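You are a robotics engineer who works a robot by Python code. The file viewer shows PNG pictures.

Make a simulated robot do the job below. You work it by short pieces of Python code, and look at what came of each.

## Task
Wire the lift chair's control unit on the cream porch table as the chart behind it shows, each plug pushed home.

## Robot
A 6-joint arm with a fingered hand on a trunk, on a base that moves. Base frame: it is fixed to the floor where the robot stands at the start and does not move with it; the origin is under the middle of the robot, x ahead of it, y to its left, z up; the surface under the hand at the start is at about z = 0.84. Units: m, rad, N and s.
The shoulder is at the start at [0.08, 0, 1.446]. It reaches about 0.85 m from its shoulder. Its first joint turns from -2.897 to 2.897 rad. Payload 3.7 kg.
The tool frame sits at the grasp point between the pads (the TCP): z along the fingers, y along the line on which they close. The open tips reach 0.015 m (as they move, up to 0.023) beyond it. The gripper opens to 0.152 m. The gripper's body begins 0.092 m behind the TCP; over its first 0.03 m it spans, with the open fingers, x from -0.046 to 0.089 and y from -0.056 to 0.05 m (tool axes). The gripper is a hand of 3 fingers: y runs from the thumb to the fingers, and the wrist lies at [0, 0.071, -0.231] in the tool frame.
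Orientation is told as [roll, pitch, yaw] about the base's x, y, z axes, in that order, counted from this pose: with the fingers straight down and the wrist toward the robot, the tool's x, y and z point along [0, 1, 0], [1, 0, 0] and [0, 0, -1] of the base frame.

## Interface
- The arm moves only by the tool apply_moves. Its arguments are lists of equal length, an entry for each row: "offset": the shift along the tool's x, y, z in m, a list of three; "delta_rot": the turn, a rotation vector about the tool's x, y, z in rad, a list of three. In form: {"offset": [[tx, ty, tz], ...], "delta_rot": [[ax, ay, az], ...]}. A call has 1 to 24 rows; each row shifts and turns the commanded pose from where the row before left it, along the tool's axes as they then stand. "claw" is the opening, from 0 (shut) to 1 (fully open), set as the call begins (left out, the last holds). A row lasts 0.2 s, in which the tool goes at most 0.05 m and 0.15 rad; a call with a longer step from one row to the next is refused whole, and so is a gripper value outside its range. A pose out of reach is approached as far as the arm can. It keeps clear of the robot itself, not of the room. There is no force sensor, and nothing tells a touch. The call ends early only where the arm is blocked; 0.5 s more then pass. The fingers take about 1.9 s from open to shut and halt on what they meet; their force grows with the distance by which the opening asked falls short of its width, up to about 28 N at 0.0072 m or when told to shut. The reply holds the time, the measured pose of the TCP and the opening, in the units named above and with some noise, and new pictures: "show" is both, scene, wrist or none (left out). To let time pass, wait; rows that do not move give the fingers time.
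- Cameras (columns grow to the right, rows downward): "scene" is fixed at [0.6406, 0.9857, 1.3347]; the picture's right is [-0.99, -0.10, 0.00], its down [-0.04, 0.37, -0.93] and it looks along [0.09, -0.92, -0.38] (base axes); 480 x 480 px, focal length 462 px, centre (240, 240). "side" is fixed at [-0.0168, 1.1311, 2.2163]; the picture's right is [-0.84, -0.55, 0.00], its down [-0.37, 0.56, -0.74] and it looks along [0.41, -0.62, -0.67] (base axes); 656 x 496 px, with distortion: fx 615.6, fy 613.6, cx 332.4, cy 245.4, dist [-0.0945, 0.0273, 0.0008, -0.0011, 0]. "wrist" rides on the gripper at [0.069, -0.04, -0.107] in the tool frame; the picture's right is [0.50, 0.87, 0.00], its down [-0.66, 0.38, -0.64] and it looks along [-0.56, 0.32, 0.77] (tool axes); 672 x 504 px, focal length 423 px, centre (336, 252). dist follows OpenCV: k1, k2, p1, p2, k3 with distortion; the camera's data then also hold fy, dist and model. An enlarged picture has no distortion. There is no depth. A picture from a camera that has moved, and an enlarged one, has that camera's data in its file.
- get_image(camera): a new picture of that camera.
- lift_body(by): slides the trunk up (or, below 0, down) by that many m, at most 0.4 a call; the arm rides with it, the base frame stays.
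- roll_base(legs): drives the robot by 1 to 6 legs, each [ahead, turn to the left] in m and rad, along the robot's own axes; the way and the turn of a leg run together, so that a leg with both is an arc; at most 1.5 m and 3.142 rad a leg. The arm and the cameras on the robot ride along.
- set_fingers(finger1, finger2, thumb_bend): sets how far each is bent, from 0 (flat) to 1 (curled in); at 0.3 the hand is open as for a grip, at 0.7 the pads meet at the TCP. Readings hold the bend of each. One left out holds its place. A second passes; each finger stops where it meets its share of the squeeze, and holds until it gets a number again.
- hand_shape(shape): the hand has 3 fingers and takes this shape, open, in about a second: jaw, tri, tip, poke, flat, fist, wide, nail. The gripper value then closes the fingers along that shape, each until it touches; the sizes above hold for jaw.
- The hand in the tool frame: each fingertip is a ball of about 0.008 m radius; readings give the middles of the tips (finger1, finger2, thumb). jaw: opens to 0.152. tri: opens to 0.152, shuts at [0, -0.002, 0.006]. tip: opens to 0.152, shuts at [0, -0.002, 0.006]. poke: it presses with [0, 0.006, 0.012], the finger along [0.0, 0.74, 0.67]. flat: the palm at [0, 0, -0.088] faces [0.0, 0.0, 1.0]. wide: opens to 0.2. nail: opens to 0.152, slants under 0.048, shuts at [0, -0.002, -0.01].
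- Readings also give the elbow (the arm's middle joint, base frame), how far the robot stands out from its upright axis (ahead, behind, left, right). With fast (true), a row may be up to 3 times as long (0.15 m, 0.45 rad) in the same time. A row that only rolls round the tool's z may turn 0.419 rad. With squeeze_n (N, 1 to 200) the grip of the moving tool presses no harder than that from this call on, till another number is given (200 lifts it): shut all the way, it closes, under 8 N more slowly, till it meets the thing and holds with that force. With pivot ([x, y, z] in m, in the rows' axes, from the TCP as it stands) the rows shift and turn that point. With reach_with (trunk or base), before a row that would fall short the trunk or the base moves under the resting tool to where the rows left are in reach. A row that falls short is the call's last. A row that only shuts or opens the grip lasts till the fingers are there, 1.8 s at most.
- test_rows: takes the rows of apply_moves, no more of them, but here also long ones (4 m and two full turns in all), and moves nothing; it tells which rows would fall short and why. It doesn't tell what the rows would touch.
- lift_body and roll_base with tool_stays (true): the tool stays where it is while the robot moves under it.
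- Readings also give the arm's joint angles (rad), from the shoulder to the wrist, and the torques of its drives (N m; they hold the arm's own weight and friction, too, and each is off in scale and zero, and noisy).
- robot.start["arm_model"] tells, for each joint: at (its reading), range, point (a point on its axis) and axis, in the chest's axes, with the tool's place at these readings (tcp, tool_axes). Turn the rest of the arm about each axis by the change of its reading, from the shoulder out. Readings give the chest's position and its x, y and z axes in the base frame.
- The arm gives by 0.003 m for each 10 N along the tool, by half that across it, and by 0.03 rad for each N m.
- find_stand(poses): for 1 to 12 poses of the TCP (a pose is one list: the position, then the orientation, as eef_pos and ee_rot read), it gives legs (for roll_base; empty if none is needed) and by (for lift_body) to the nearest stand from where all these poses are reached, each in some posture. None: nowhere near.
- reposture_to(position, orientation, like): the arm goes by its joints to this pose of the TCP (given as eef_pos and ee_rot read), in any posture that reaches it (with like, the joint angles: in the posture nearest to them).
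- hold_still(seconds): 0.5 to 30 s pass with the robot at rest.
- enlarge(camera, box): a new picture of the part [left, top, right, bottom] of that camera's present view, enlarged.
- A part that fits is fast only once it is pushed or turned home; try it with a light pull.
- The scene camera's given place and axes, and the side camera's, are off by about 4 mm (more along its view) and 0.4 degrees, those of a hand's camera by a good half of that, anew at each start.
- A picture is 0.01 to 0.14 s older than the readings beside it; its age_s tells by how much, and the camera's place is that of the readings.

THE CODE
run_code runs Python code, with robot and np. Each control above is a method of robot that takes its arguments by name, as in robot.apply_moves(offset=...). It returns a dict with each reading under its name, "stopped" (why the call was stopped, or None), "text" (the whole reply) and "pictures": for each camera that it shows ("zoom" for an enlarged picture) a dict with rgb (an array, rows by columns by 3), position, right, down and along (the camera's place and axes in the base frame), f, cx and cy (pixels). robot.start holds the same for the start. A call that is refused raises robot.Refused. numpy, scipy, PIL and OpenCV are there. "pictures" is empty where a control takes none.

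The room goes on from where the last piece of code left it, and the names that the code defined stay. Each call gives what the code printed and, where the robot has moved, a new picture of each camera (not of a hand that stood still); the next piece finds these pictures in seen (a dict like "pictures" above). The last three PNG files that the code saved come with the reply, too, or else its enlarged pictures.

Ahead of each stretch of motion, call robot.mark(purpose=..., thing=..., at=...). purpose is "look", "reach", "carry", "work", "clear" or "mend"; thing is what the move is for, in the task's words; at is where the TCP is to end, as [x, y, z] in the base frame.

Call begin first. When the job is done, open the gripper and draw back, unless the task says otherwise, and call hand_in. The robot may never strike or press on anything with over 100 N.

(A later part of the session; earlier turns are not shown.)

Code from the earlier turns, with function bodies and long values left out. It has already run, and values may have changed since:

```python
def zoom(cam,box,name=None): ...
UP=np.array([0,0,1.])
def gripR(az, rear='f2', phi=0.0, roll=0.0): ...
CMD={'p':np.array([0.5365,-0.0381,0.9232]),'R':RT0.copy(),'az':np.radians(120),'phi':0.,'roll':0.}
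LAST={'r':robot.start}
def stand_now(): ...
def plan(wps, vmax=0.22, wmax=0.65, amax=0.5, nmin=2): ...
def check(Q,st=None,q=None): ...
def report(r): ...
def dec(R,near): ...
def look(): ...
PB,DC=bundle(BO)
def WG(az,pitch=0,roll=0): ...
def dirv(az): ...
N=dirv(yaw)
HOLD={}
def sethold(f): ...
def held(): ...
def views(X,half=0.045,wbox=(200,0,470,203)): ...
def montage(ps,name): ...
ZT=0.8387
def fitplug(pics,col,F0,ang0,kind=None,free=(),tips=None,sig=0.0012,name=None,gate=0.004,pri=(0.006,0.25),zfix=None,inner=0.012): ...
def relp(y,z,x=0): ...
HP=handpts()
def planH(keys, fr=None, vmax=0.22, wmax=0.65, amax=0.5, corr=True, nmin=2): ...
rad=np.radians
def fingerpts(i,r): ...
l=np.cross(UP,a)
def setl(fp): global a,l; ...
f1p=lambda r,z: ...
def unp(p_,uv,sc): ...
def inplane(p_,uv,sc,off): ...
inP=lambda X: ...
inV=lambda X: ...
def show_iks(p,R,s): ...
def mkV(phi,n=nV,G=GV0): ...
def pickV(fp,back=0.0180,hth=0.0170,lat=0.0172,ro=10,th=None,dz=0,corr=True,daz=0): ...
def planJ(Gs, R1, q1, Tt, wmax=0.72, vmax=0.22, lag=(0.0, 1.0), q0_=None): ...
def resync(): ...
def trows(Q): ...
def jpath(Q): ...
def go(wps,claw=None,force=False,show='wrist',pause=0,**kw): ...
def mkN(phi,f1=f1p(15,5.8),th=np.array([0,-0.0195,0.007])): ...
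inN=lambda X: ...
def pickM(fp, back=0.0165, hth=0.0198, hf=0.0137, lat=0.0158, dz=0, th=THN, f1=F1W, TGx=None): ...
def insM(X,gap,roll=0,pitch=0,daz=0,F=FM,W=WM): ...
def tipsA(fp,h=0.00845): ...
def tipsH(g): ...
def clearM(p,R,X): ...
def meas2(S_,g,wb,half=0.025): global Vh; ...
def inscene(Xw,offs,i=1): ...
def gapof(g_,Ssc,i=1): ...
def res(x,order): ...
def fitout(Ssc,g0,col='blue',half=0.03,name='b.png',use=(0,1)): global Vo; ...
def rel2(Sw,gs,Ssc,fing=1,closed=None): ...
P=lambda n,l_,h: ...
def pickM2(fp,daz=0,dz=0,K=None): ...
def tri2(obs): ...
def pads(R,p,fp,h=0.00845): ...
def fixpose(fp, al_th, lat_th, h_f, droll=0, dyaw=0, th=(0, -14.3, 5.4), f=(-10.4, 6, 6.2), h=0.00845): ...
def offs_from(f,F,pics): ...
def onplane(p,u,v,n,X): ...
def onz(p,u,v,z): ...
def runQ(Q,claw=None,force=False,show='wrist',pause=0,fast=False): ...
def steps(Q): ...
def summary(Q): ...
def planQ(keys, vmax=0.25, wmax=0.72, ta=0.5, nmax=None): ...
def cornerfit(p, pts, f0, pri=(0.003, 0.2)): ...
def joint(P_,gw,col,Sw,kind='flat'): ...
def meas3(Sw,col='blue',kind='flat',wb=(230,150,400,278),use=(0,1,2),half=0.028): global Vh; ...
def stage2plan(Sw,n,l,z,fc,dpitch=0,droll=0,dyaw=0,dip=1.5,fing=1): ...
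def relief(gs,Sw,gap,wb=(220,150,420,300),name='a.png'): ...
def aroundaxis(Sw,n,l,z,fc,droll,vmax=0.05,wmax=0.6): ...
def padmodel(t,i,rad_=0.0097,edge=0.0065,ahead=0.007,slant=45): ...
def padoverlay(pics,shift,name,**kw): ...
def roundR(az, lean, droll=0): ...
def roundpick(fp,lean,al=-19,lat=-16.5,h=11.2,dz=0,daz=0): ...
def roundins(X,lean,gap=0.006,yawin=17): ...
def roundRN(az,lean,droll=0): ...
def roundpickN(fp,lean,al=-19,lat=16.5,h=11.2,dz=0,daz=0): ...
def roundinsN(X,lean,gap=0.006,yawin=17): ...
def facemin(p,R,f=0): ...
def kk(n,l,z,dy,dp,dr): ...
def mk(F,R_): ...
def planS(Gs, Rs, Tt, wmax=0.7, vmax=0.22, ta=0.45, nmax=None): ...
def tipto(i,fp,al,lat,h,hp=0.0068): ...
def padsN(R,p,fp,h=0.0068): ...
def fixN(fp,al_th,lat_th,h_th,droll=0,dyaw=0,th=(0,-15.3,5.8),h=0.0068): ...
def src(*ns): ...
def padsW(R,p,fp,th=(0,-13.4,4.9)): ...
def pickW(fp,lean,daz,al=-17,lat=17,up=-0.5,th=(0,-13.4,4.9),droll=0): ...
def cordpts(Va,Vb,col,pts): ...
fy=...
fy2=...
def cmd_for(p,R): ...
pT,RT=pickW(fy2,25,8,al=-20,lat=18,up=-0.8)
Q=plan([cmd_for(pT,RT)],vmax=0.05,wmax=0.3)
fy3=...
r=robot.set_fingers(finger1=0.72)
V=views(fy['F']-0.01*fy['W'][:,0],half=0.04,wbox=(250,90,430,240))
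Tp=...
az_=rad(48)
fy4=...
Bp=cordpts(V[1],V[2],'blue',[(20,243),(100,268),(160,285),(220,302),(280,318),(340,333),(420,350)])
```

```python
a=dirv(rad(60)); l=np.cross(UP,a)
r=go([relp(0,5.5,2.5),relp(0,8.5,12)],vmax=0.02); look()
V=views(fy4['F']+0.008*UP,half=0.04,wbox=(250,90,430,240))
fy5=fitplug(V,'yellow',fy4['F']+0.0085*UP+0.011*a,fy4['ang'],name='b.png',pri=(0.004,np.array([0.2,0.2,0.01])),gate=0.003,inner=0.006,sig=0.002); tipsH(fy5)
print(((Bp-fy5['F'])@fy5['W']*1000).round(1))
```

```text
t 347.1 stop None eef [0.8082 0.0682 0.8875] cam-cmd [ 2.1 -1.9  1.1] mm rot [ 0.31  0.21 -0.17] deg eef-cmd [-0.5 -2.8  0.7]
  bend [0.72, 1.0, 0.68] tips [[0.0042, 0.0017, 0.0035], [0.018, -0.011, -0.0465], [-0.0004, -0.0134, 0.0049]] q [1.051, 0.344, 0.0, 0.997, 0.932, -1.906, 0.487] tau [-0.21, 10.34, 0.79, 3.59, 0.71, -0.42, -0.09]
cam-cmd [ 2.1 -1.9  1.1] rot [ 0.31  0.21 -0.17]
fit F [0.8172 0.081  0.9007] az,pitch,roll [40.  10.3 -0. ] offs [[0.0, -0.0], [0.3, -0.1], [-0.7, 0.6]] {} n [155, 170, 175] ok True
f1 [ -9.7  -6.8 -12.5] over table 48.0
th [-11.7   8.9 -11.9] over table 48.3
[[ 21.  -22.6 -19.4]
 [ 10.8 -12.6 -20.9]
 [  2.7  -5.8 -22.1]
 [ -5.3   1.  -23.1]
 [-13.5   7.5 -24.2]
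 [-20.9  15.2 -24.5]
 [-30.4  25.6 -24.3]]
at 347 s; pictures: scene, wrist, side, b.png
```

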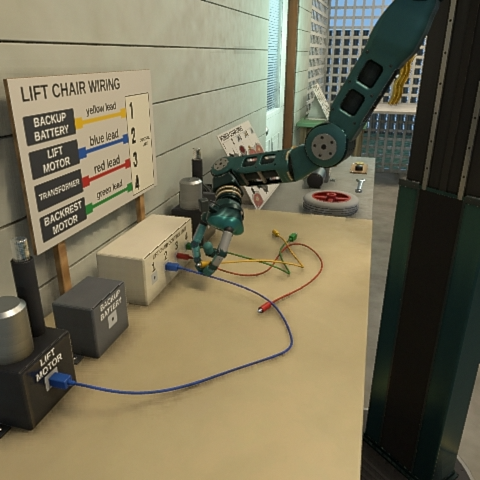

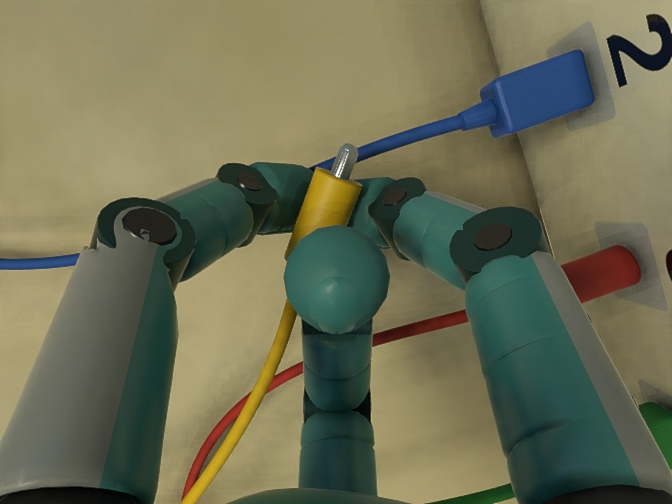

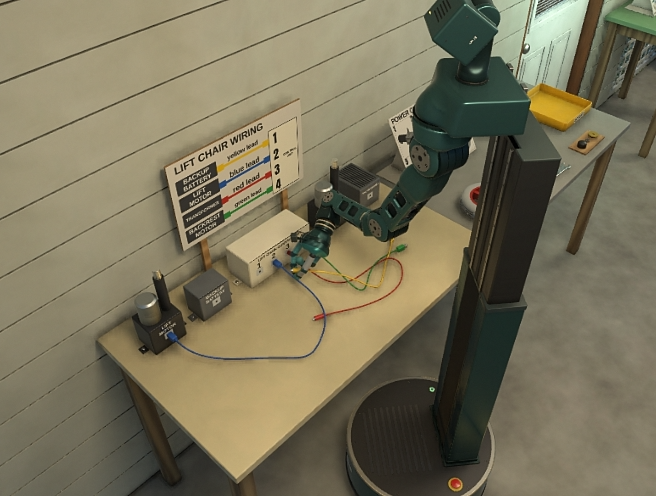

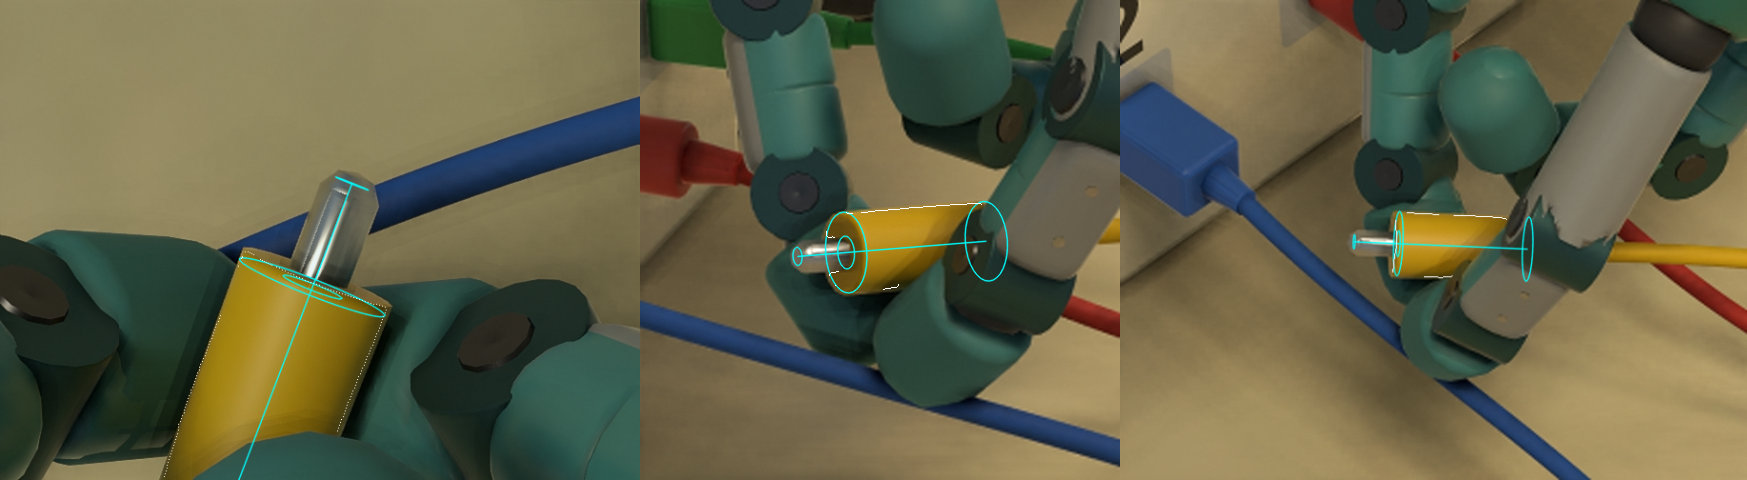

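```python
a=dirv(rad(42)); l=np.cross(UP,a)
r=go([relp(6.5,1.5,0.5)],vmax=0.02)
r=robot.set_fingers(finger1=0.63); report(r); look()
V=views(fy5['F']-0.012*UP,half=0.04,wbox=(250,90,430,240))
montage(V,'a.png')
```

```text
t 347.9 stop None eef [0.804  0.0742 0.8897] cam-cmd [ 1.3 -2.5  2.2] mm rot [ 0.28  0.35 -0.14] deg eef-cmd [-0.7 -1.9  1.4]
  bend [0.72, 1.0, 0.68] tips [[0.0042, 0.0017, 0.0035], [0.018, -0.011, -0.0465], [-0.0004, -0.0134, 0.0049]] q [1.044, 0.319, 0.0, 1.042, 0.942, -1.913, 0.511] tau [-1.31, 9.22, 1.37, 4.67, 0.74, -0.35, -0.03]
t 348.9 stop None eef [0.8041 0.0744 0.8896] eef-cmd [-0.6 -1.7  1.3]
  bend [0.63, 1.0, 0.68] tips [[0.0176, 0.0089, 0.0062], [0.018, -0.011, -0.0465], [-0.0004, -0.0134, 0.0049]] q [1.044, 0.319, 0.0, 1.042, 0.942, -1.913, 0.51] tau [-0.37, 9.79, 0.99, 4.27, 0.62, -0.28, -0.02]
cam-cmd [ 1.3 -2.2  2.2] rot [ 0.31  0.32 -0.13]
at 349 s; pictures: scene, wrist, side, a.png
```

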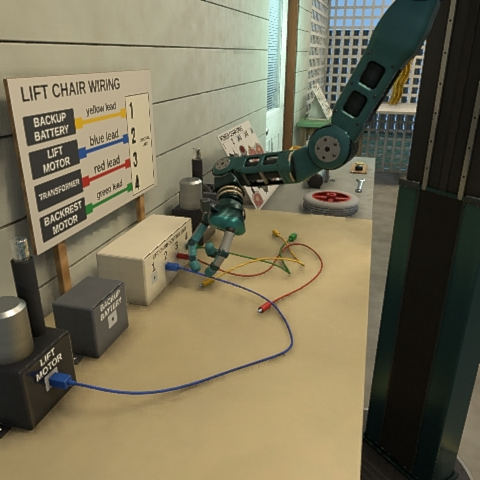

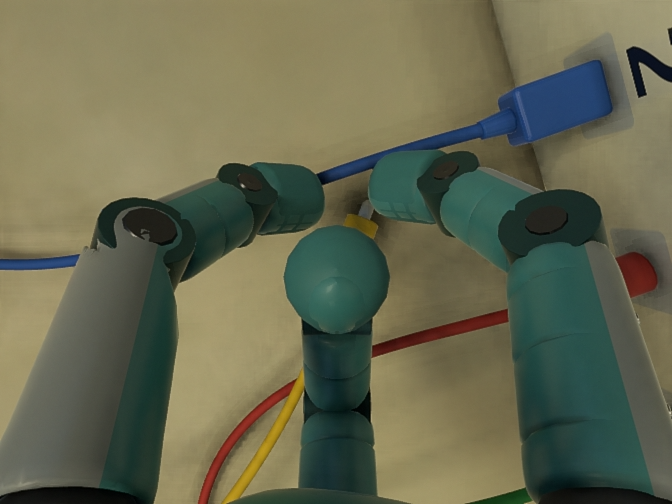

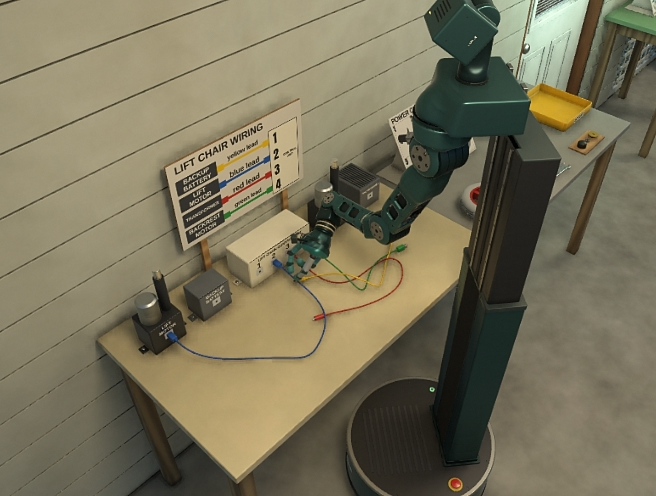

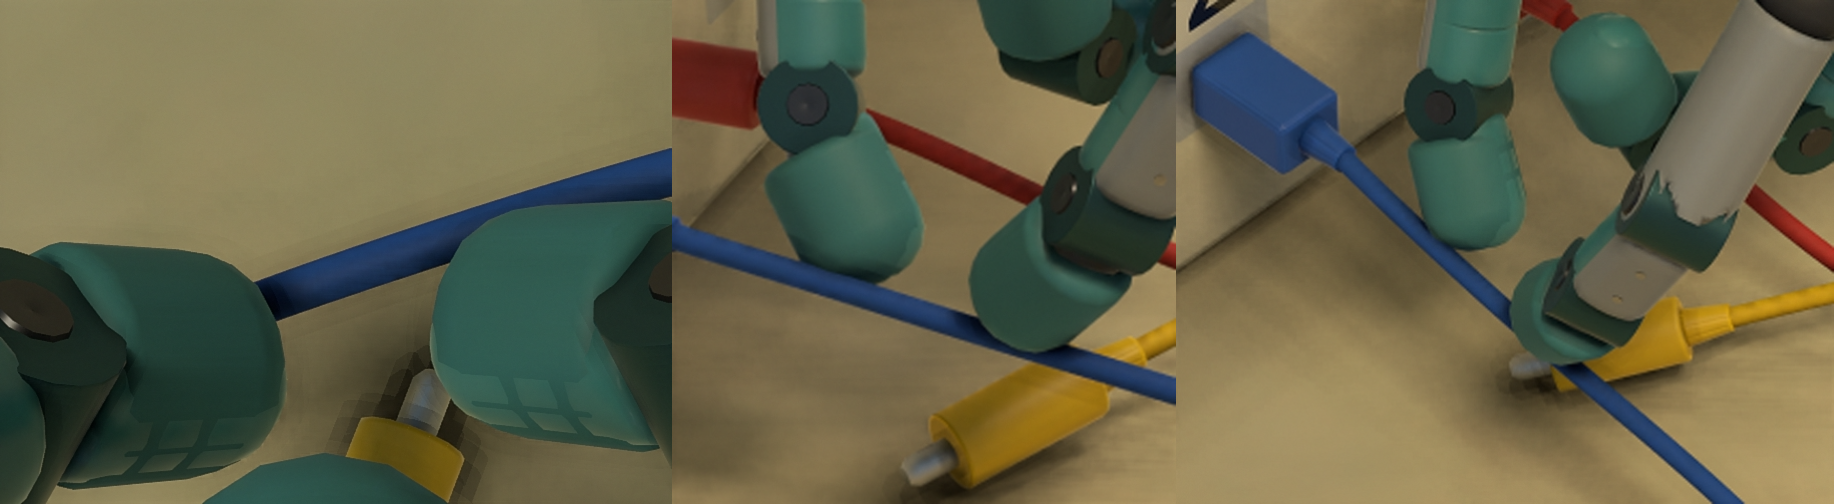

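```python
s1_=480/504; s2_=502/504
Tp=tri2([(V[0],428,369),(V[1],(905-672)*s1_,471*s1_),(V[2],(1510-1176)*s2_,371*s2_)]); Re=tri2([(V[1],(1142-672)*s1_,348*s1_),(V[2],(1730-1176)*s2_,317*s2_)]); d=Tp-Re
print(Tp,Re,np.linalg.norm(d)); an=[np.arctan2(d[1],d[0]),np.arcsin(d[2]/np.linalg.norm(d)),0]; print(np.degrees(an))
V=views(Tp-0.025*d/np.linalg.norm(d),half=0.04,wbox=(300,170,420,260))
fy=fitplug(V,'yellow',Tp-0.0094*d/np.linalg.norm(d),an,name='b.png',pri=(0.003,np.array([0.1,0.1,0.01])),gate=0.003,inner=0.006,sig=0.002); tipsH(fy); print(fy['F'][2]-ZT)
Vb=views(np.array([0.77,0.06,0.86]),half=0.09); montage(Vb[1:],'a.png')
```

```text
[0.8231 0.0747 0.8444] [0.7872 0.046  0.8554] 0.047282841036592124
[ 38.6562 -13.4363   0.    ]
fit F [0.8169 0.068  0.8454] az,pitch,roll [ 38.7 -14.2   0. ] offs [[-0.0, -0.0], [-0.3, -0.7], [-0.3, -0.2]] {} n [149, 192, 136] ok True
f1 [ 1.1  1.  48.3] over table 53.3
th [-12.7  25.4  42.3] over table 50.9
0.006741324411915772
at 349 s; pictures: b.png, a.png
```

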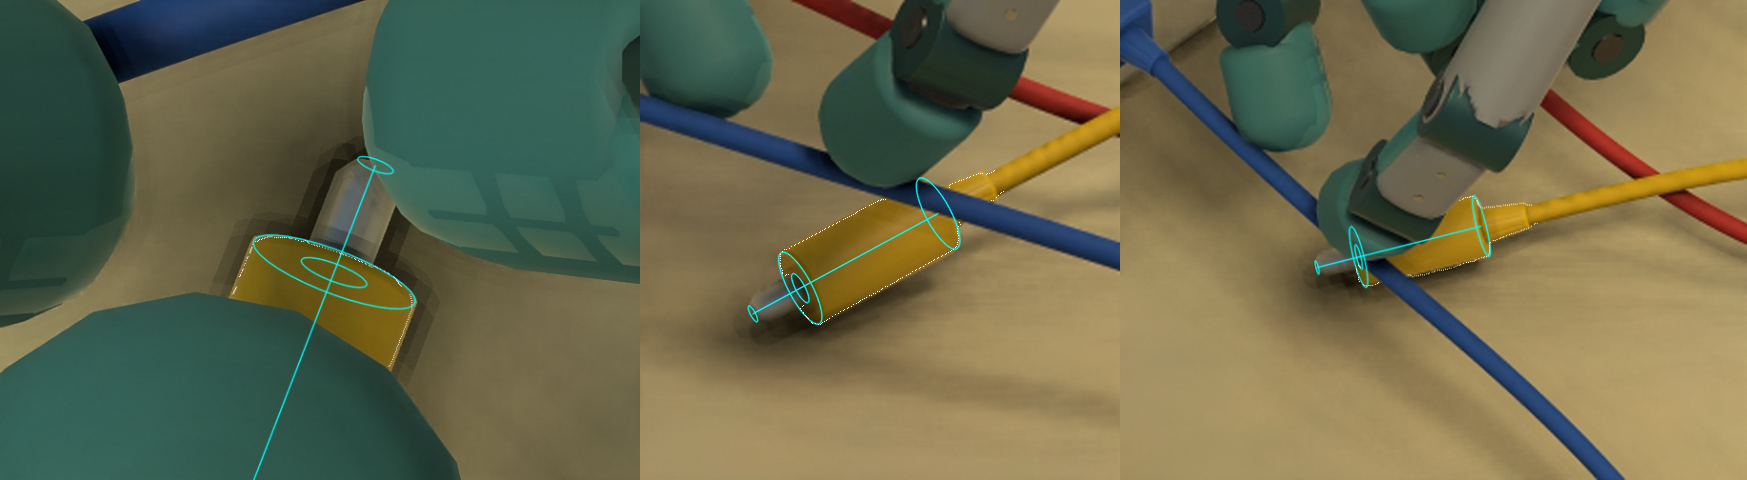

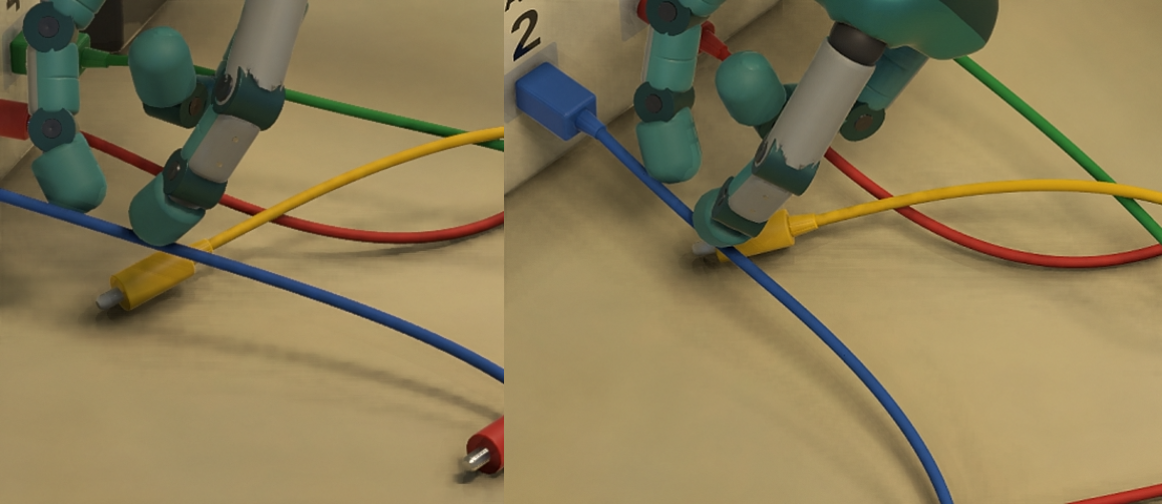

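```python
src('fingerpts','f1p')
Bp=cordpts(Vb[1],Vb[2],'blue',[(10,190),(80,211),(200,243),(260,260),(340,287),(420,322),(470,353)]); print(Bp.round(3))
Rp=cordpts(Vb[1],Vb[2],'red',[(90,133),(125,150),(225,196),(290,216),(360,226)]); print(Rp.round(3))
def dens(P_,n=10): return np.vstack([np.linspace(P_[i],P_[i+1],n) for i in range(len(P_)-1)])
def cordclr(p,R,Cs,r1=0.031):
    out=[]
    for P_ in (fingerpts(0,r1),fingerpts(2,0.0135),HP):
        X=p+P_@R.T; out.append([round((np.linalg.norm(X[:,None]-dens(c)[None],axis=2).min()-0.0125)*1000) for c in Cs])
    return out
st=stand_now()
for lean in (25,30,35):
  for daz in (8,14):
    p,R=pickW(fy,lean,daz,al=-20,lat=16.5,up=3.6); print(lean,daz,show_iks(p,R,st),facemin(p,R,0),cordclr(p,R,[Bp,Rp]),cordclr(p,R,[Bp,Rp],0.024)[0]); padsW(R,p,fy)
```

```text
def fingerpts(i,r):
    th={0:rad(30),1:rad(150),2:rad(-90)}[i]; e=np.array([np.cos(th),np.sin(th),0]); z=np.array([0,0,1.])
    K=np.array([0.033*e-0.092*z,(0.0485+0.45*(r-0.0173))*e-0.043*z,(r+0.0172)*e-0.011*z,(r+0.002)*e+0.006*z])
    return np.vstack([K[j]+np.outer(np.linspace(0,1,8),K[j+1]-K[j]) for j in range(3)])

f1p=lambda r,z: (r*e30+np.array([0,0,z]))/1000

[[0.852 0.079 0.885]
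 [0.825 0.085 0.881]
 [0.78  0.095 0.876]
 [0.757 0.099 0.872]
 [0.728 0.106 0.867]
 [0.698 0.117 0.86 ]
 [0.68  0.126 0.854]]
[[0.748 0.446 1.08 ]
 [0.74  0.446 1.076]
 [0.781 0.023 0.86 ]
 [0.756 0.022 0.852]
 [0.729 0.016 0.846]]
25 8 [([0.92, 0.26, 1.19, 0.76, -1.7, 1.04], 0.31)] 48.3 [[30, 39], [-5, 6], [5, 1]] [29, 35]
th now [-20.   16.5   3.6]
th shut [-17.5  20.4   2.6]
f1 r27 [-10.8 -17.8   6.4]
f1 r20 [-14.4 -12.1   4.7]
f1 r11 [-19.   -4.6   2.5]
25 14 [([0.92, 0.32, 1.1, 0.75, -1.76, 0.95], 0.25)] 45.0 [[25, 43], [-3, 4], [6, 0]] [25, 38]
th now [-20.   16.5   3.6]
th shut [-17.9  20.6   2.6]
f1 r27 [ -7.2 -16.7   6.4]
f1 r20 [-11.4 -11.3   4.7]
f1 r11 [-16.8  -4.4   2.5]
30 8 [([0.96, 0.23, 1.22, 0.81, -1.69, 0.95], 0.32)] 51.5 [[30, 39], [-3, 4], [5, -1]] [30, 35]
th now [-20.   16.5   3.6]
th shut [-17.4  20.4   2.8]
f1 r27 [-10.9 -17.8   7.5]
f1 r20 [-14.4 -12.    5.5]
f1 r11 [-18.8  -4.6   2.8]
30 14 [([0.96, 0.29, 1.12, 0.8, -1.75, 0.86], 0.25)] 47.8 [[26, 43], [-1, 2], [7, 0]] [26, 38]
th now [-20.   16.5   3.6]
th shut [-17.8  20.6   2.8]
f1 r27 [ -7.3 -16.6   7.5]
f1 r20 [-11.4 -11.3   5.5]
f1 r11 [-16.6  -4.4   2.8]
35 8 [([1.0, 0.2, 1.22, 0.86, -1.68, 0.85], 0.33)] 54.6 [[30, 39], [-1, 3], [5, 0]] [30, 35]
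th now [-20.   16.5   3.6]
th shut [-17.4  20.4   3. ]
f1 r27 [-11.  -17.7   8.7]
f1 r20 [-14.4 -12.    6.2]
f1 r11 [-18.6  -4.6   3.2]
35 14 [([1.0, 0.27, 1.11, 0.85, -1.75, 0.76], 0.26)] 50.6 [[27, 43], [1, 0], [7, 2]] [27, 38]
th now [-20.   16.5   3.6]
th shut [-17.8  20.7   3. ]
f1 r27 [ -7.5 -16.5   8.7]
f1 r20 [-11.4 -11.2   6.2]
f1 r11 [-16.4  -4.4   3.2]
at 349 s; pictures: none, as the robot has not moved
```

```python
Rp=np.vstack([[PB['s3']-0.039*N],[[0.815,0.021,0.877]],Rp[2:]])
pT,RT=pickW(fy,32,10,al=-20,lat=17,up=3.6); print(cordclr(pT,RT,[Bp,Rp],0.027))
cT=cmd_for(pT,RT); a=dirv(fy['ang'][0]); l=np.cross(UP,a)
c1=(cT[0]+0.034*UP-0.007*a,)+tuple(0.35*np.array([CMD['az'],CMD['phi'],CMD['roll']])+0.65*np.array(cT[1:]))
c2=(cT[0]+0.013*UP-0.002*a,)+tuple(cT[1:])
Q=plan([c1,c2],vmax=0.06,wmax=0.5); print(check(Q))
for k in Q:
    R=gripR(k[3],'f2',k[4],k[5]); p=k[:3]+LAST['p']-CMD['p']; print(cordclr(p,R,[Bp,Rp],0.027),(fy['W'].T@(p+R@np.array([0,-0.0134,0.0049])-fy['F'])*1000).round(1),(fy['W'].T@(p+R@f1p(27,6)-fy['F'])*1000).round(1))
```

```text
[[29, 7], [-2, 38], [6, 56]]
{'n': 6, 'margin': 0.107, 'err': 0.0, 'jump': 0.11, 'q': array([ 0.97,  0.21,  1.27,  0.83, -1.74,  0.92])}
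[[6, 37], [1, 52], [39, 74]] [-18.8  23.5  40.7] [-2.1 -6.9 49.1]
[[16, 28], [8, 45], [41, 76]] [-28.2  20.6  37.9] [-13.  -10.7  45.6]
[[25, 20], [15, 39], [43, 76]] [-35.6  18.   35.6] [-22.  -14.2  42.3]
[[27, 16], [14, 37], [38, 74]] [-34.7  17.4  31.6] [-22.9 -15.8  37.3]
[[26, 11], [8, 35], [26, 68]] [-29.6  17.1  21.6] [-18.9 -16.5  26.7]
[[26, 10], [3, 35], [18, 65]] [-25.2  17.   15.6] [-14.9 -16.8  20.4]
at 349 s; pictures: none, as the robot has not moved
```

```python
robot.mark(purpose='mend',thing='yellow lead plug on the table',at=[float(x) for x in pT])
r=robot.set_fingers(finger1=0.595); report(r)
r=runQ(Q); pw=look()
V=views(fy['F']-0.012*fy['W'][:,0],half=0.04,wbox=(260,100,440,235))
fy2=fitplug(V,'yellow',fy['F'],fy['ang'],name='b.png',pri=(0.004,np.array([0.1,0.1,0.01])),gate=0.004,inner=0.006,sig=0.002); tipsH(fy2)
```

```text
t 349.9 stop None eef [0.8041 0.0744 0.8896] eef-cmd [-0.6 -1.7  1.3]
  bend [0.59, 1.0, 0.68] tips [[0.0246, 0.0146, 0.0067], [0.018, -0.011, -0.0465], [-0.0004, -0.0134, 0.0049]] q [1.044, 0.319, 0.0, 1.042, 0.942, -1.913, 0.51] tau [-0.28, 9.63, 1.41, 4.5, 0.66, -0.29, -0.08]
t 351.5 stop None eef [0.7894 0.0539 0.8696] cam-cmd [ 0.7 -3.6  2.5] mm rot [0.5  0.2  0.09] deg eef-cmd [-2.3 -3.   2.1]
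  bend [0.59, 1.0, 0.68] tips [[0.0246, 0.0146, 0.0067], [0.018, -0.011, -0.0465], [-0.0004, -0.0134, 0.0049]] q [0.983, 0.204, 0.0, 1.276, 0.838, -1.756, 0.918] tau [-0.28, 8.65, 0.97, 4.47, 0.6, -0.25, 0.02]
cam-cmd [ 0.7 -3.6  2.5] rot [0.5  0.2  0.09]
fit F [0.8161 0.0675 0.8464] az,pitch,roll [ 38.8 -13.9   0. ] offs [[-0.0, -0.0], [0.7, -1.4], [0.6, -0.9]] {} n [151, 146, 190] ok True
f1 [-14.1 -19.1  19.3] over table 29.9
th [-25.6  16.4  14.9] over table 28.4
at 351 s; pictures: scene, wrist, side, b.png
```

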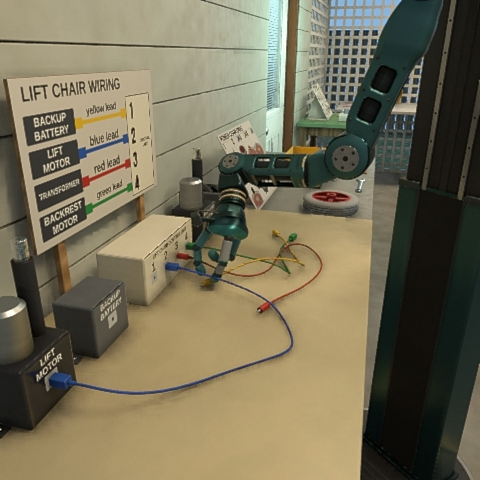

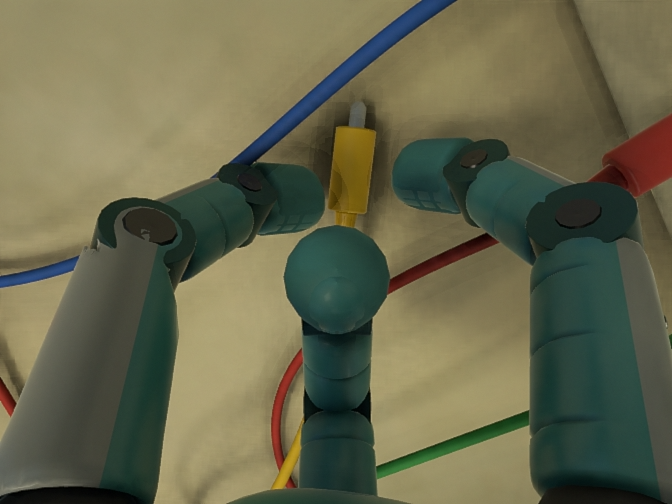

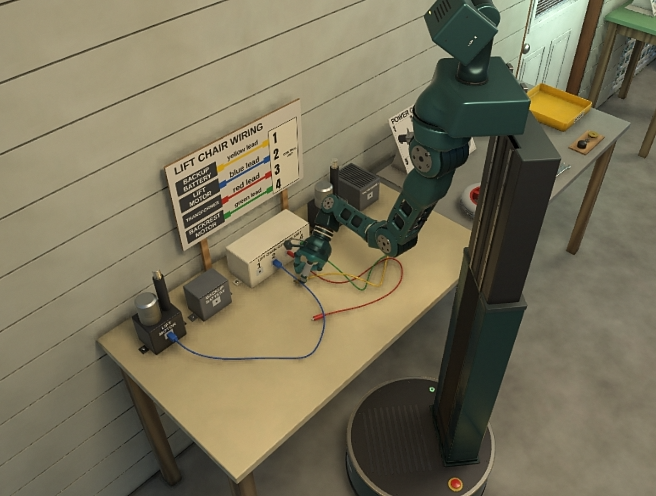

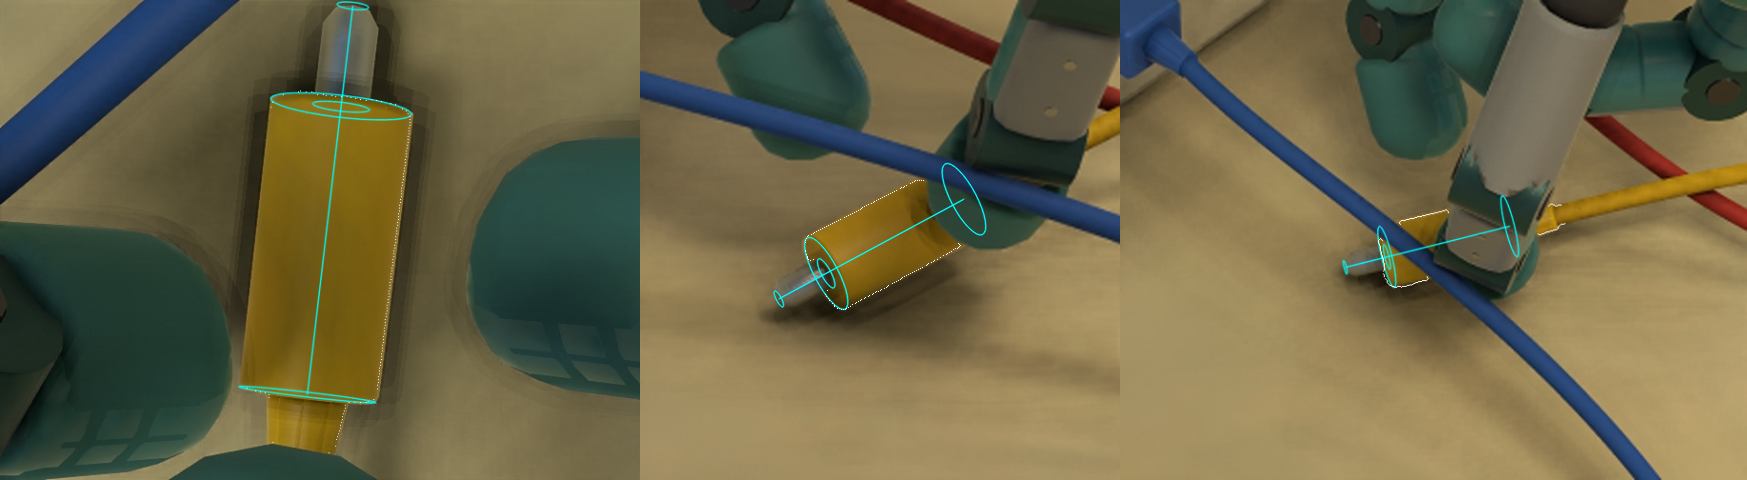

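```python
pT,RT=pickW(fy2,32,10,al=-20,lat=16.5,up=3.4)
r=go([cmd_for(pT,RT)],vmax=0.04,wmax=0.3); pw=look()
V=views(fy['F']-0.012*fy['W'][:,0],half=0.04,wbox=(260,100,440,235))
fy3=fitplug(V,'yellow',fy2['F'],fy2['ang'],name='b.png',pri=(0.004,np.array([0.1,0.1,0.01])),gate=0.004,inner=0.006,sig=0.002); tipsH(fy3); padsW(LAST['R'],LAST['p'],fy3)
```

```text
t 352.3 stop None eef [0.7934 0.0559 0.857 ] cam-cmd [ 1.4 -2.4  2.8] mm rot [0.6  0.41 0.2 ] deg eef-cmd [ 0.1 -2.7  2.2]
  bend [0.59, 1.0, 0.68] tips [[0.0246, 0.0146, 0.0067], [0.018, -0.011, -0.0465], [-0.0004, -0.0134, 0.0049]] q [0.976, 0.22, 0.0, 1.204, 0.833, -1.712, 0.88] tau [-0.83, 8.14, 1.28, 4.79, 0.51, -0.11, -0.01]
cam-cmd [ 1.4 -2.4  2.8] rot [0.6  0.41 0.2 ]
fit F [0.8161 0.0678 0.8456] az,pitch,roll [ 38.9 -12.7   0. ] offs [[0.0, -0.0], [0.6, -0.4], [0.6, 0.3]] {} n [135, 244, 142] ok True
f1 [ -7.9 -18.6   9.1] over table 17.5
th [-19.5  16.9   5. ] over table 16.0
th now [-19.1  16.8   5.2]
th shut [-16.7  20.8   4.4]
f1 r27 [ -8.7 -17.1   9.2]
f1 r20 [-12.4 -11.5   7.1]
f1 r11 [-17.1  -4.3   4.4]
at 352 s; pictures: scene, wrist, side, b.png
```

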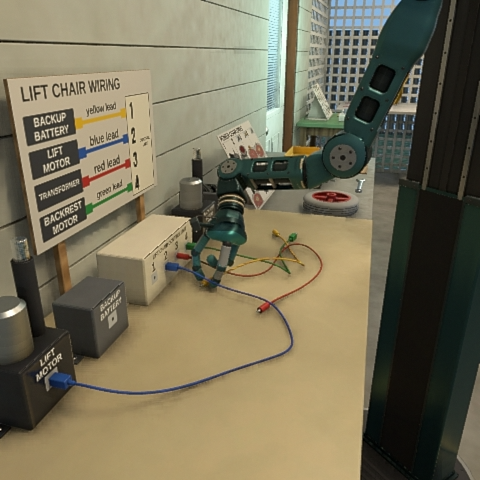

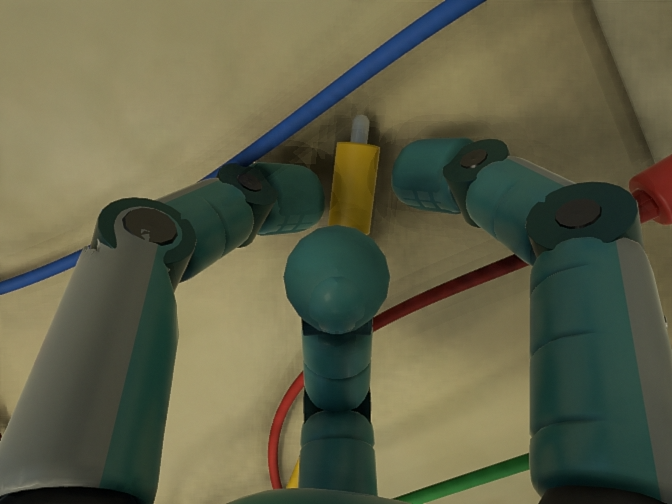

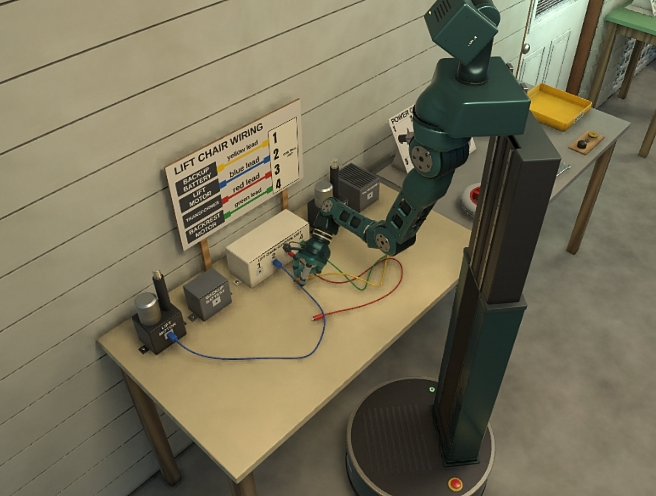

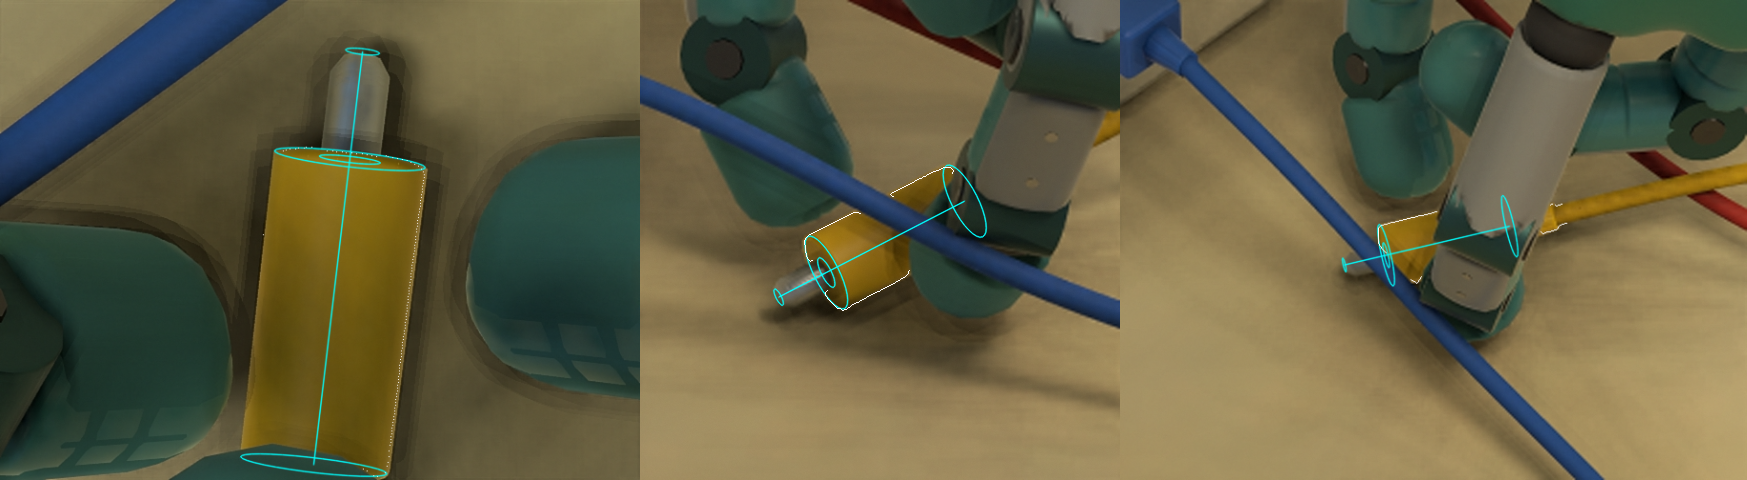

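```python
setl(fy3); r=go([relp(-0.8,-2.0,-1.0)],vmax=0.04)
r=robot.set_fingers(finger1=0.72); report(r); look()
V=views(fy['F']-0.012*fy['W'][:,0],half=0.04,wbox=(260,100,440,235))
fy4=fitplug(V,'yellow',fy3['F']+0.006*l,fy3['ang'],name='b.png',pri=(0.005,np.array([0.2,0.2,0.01])),gate=0.004,inner=0.006,sig=0.002); tipsH(fy4)
```

```text
t 353.0 stop None eef [0.7926 0.0546 0.855 ] cam-cmd [ 0.8 -2.4  3.5] mm rot [0.5  0.29 0.28] deg eef-cmd [-0.4 -2.8  2.2]
  bend [0.59, 1.0, 0.68] tips [[0.0246, 0.0146, 0.0067], [0.018, -0.011, -0.0465], [-0.0004, -0.0134, 0.0049]] q [0.981, 0.222, 0.0, 1.194, 0.831, -1.71, 0.869] tau [-0.12, 8.48, 1.07, 4.2, 0.55, -0.2, 0.07]
t 354.3 stop None eef [0.7925 0.0546 0.8551] eef-cmd [-0.5 -2.8  2.3]
  bend [0.69, 1.0, 0.35] tips [[0.0091, 0.0054, 0.007], [0.018, -0.011, -0.0465], [0.0004, -0.0171, 0.0069]] q [0.981, 0.222, 0.0, 1.196, 0.831, -1.71, 0.869] tau [-0.64, 8.27, 0.87, 4.47, 0.52, -0.18, 0.04]
cam-cmd [ 0.7 -2.4  3.7] rot [0.51 0.3  0.26]
fit F [0.8125 0.0701 0.8462] az,pitch,roll [ 29.1 -11.8   0. ] offs [[-0.0, -0.0], [0.4, -1.1], [0.2, 0.1]] {} n [135, 158, 116] ok True
f1 [-15.1 -11.    2.5] over table 13.0
th [-18.7  12.9   2.5] over table 13.7
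at 354 s; pictures: scene, wrist, side, b.png
```

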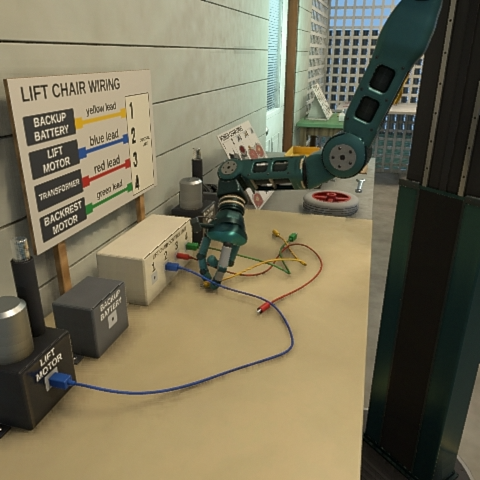

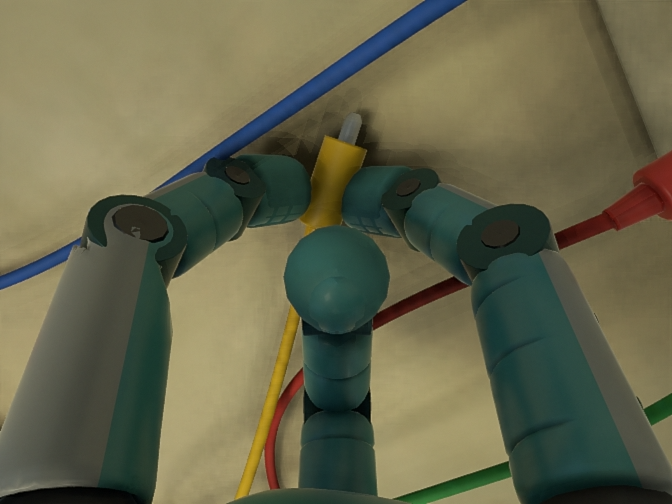

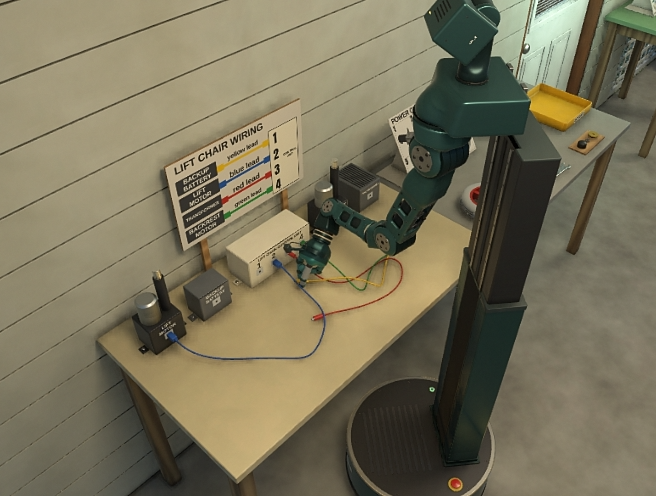

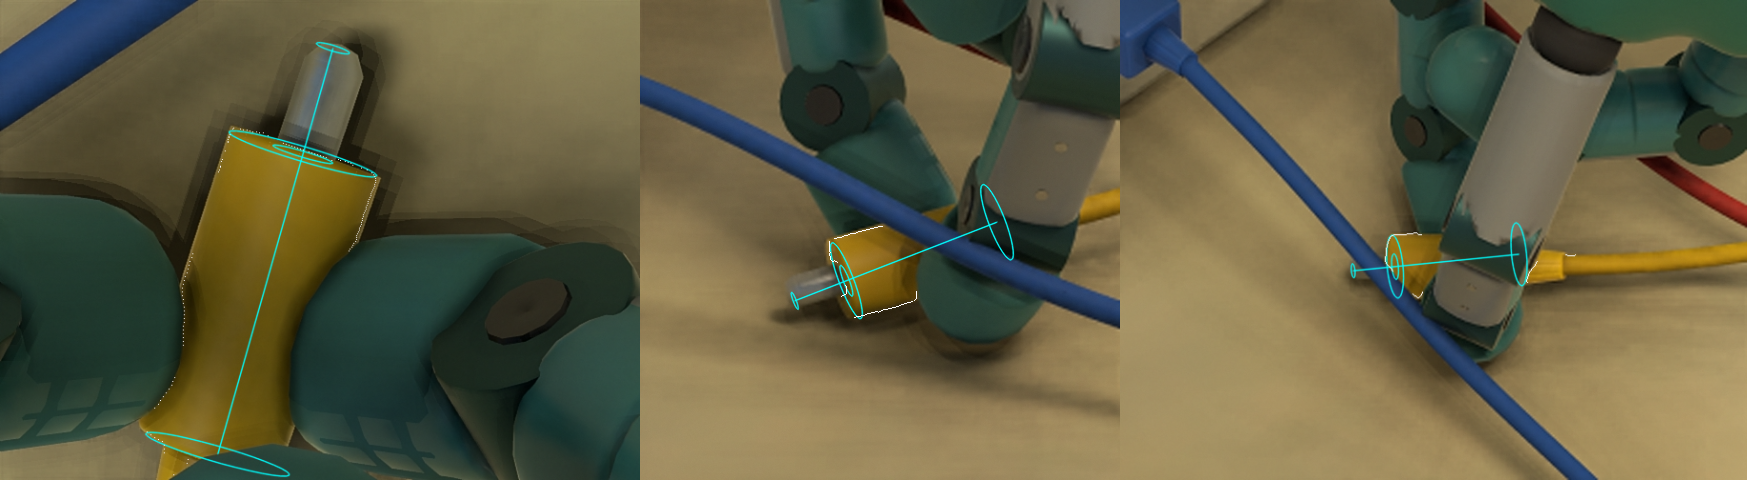

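```python
sethold(fy4); HY1=dict(HOLD); print(HOLD)
T0=fy4['tip']
keys=[(T0-0.016*dirv(rad(55))+0.016*UP,rad(29),rad(-10),0),(np.array([0.807,0.062,0.897]),rad(27),rad(-6),0),(np.array([0.822,0.11,0.915]),rad(22),rad(-2),0),(np.array([0.86,0.20,0.905]),rad(10),rad(0),0)]
Q=planH(keys,corr=True,wmax=0.5,vmax=0.11); summary(Q)
Tt=HOLD['F']+HOLD['W'][:,0]*HOLD['pin']
for k in Q:
    R=gripR(k[3],'f2',k[4],k[5]); p=k[:3]+LAST['p']-CMD['p']; X=p+R@Tt; ax=np.array([p+R@(Tt-s*HOLD['W'][:,0]) for s in np.arange(0,0.04,0.003)])
    print(X.round(3),cordclr(p,R,[Bp],0.011),round(np.linalg.norm(ax[:,None]-dens(Bp)[None],axis=2).min()*1000),facemin(p,R,0))
```

```text
{'F': array([ 0.0182, -0.0074,  0.0174]), 'W': array([[ 0.8516, -0.2361,  0.4681],
       [-0.172 , -0.9693, -0.1758],
       [ 0.4952,  0.0692, -0.866 ]]), 'kind': 'round', 'pin': 0.0094}
11 {'n': 11, 'margin': 0.191, 'err': 0.0, 'jump': 0.13, 'q': array([ 0.55,  0.03,  1.57,  0.88, -1.1 ,  1.34])} max step (np.float64(0.022), np.float64(0.059))
low [ 53.  71.  92. 105. 110. 110. 110. 108. 105. 101.  99.]
face [65. 75. 83. 87. 87. 86. 83. 80. 75. 71. 68.]
j2 min 0.0 j6 min -1.82
every row is in reach
fingertips at the 
[0.816 0.067 0.849] [[36], [8], [13]] 37 56.4
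[0.81  0.061 0.869] [[38], [21], [34]] 29 63.8
[0.807 0.062 0.893] [[43], [30], [54]] 30 69.3
[0.811 0.075 0.908] [[38], [29], [63]] 31 71.8
[0.817 0.095 0.913] [[30], [28], [68]] 34 71.6
[0.824 0.115 0.915] [[29], [35], [74]] 40 70.8
[0.832 0.135 0.915] [[36], [47], [84]] 48 69.3
[0.84  0.154 0.913] [[49], [64], [94]] 63 67.3
[0.848 0.173 0.911] [[65], [82], [91]] 81 64.8
[0.856 0.191 0.907] [[81], [101], [91]] 99 62.0
[0.86  0.2   0.905] [[88], [110], [92]] 108 60.5
at 354 s; pictures: scene, wrist, side
```

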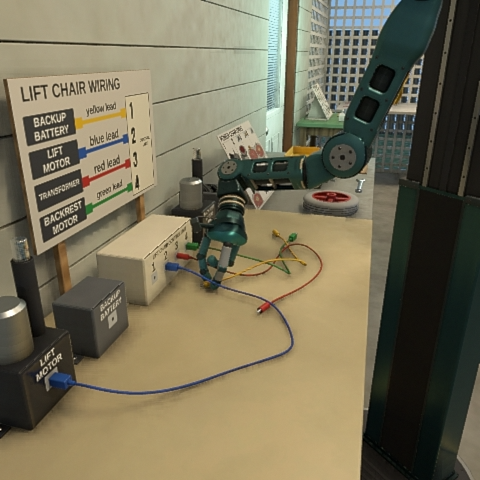

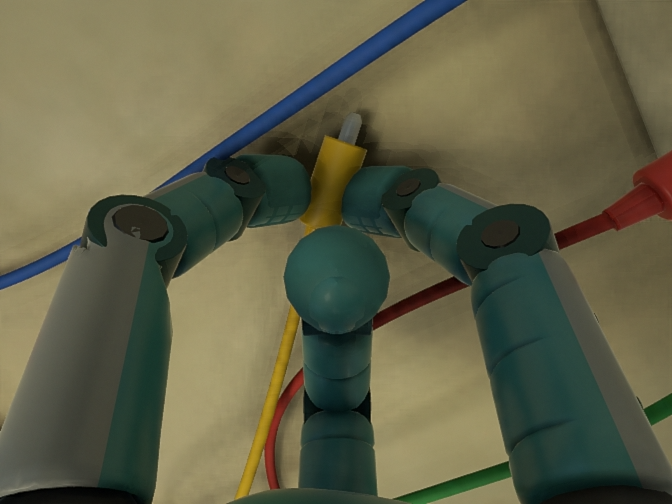

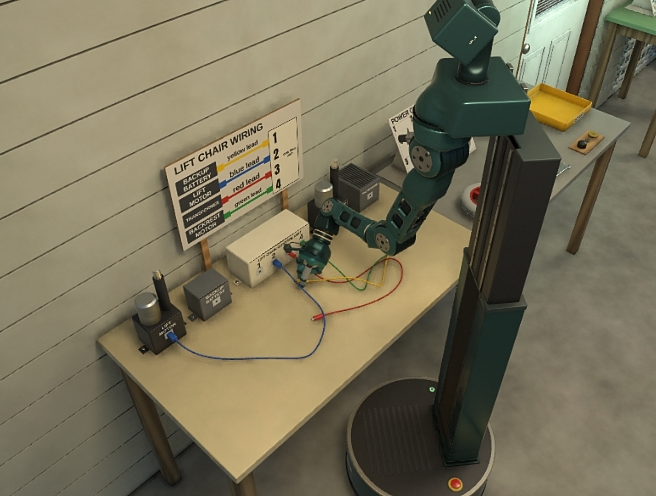

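```python
robot.mark(purpose='carry',thing='yellow lead plug to the backup battery',at=[float(x) for x in Q[-1][:3]])
r=runQ(Q); look()
F_,an=held(); V=views(F_-0.012*WG(*an)[:,0],half=0.04,wbox=(260,100,440,235))
fy5=fitplug(V,'yellow',F_,an,name='b.png',pri=(0.005,np.array([0.2,0.2,0.01])),gate=0.004,inner=0.006,sig=0.002); tipsH(fy5)
p1=zoom('scene',(130,190,340,340),'a.png')
```

```text
t 357.0 stop None eef [0.8242 0.1911 0.9101] cam-cmd [-0.1 -1.6  3.8] mm rot [0.34 0.12 0.09] deg eef-cmd [-1.6 -1.2  3.7]
  bend [0.69, 1.0, 0.35] tips [[0.0091, 0.0054, 0.007], [0.018, -0.011, -0.0465], [0.0004, -0.0171, 0.0069]] q [0.55, 0.016, 0.0, 1.587, 0.89, -1.114, 1.347] tau [-0.02, 7.01, 1.19, 5.3, 0.62, 0.32, -0.06]
cam-cmd [ 0.1 -1.8  3.9] rot [0.4  0.1  0.15]
fit F [0.8498 0.2006 0.9048] az,pitch,roll [13.6  7.3 -0.1] offs [[0.0, -0.0], [1.4, 0.3], [1.1, 1.1]] {} n [164, 233, 233] ok True
f1 [-15.3 -11.8   4.8] over table 68.9
th [-17.3  12.2   5. ] over table 68.8
at 360 s; pictures: scene, wrist, side, b.png, a.png
```

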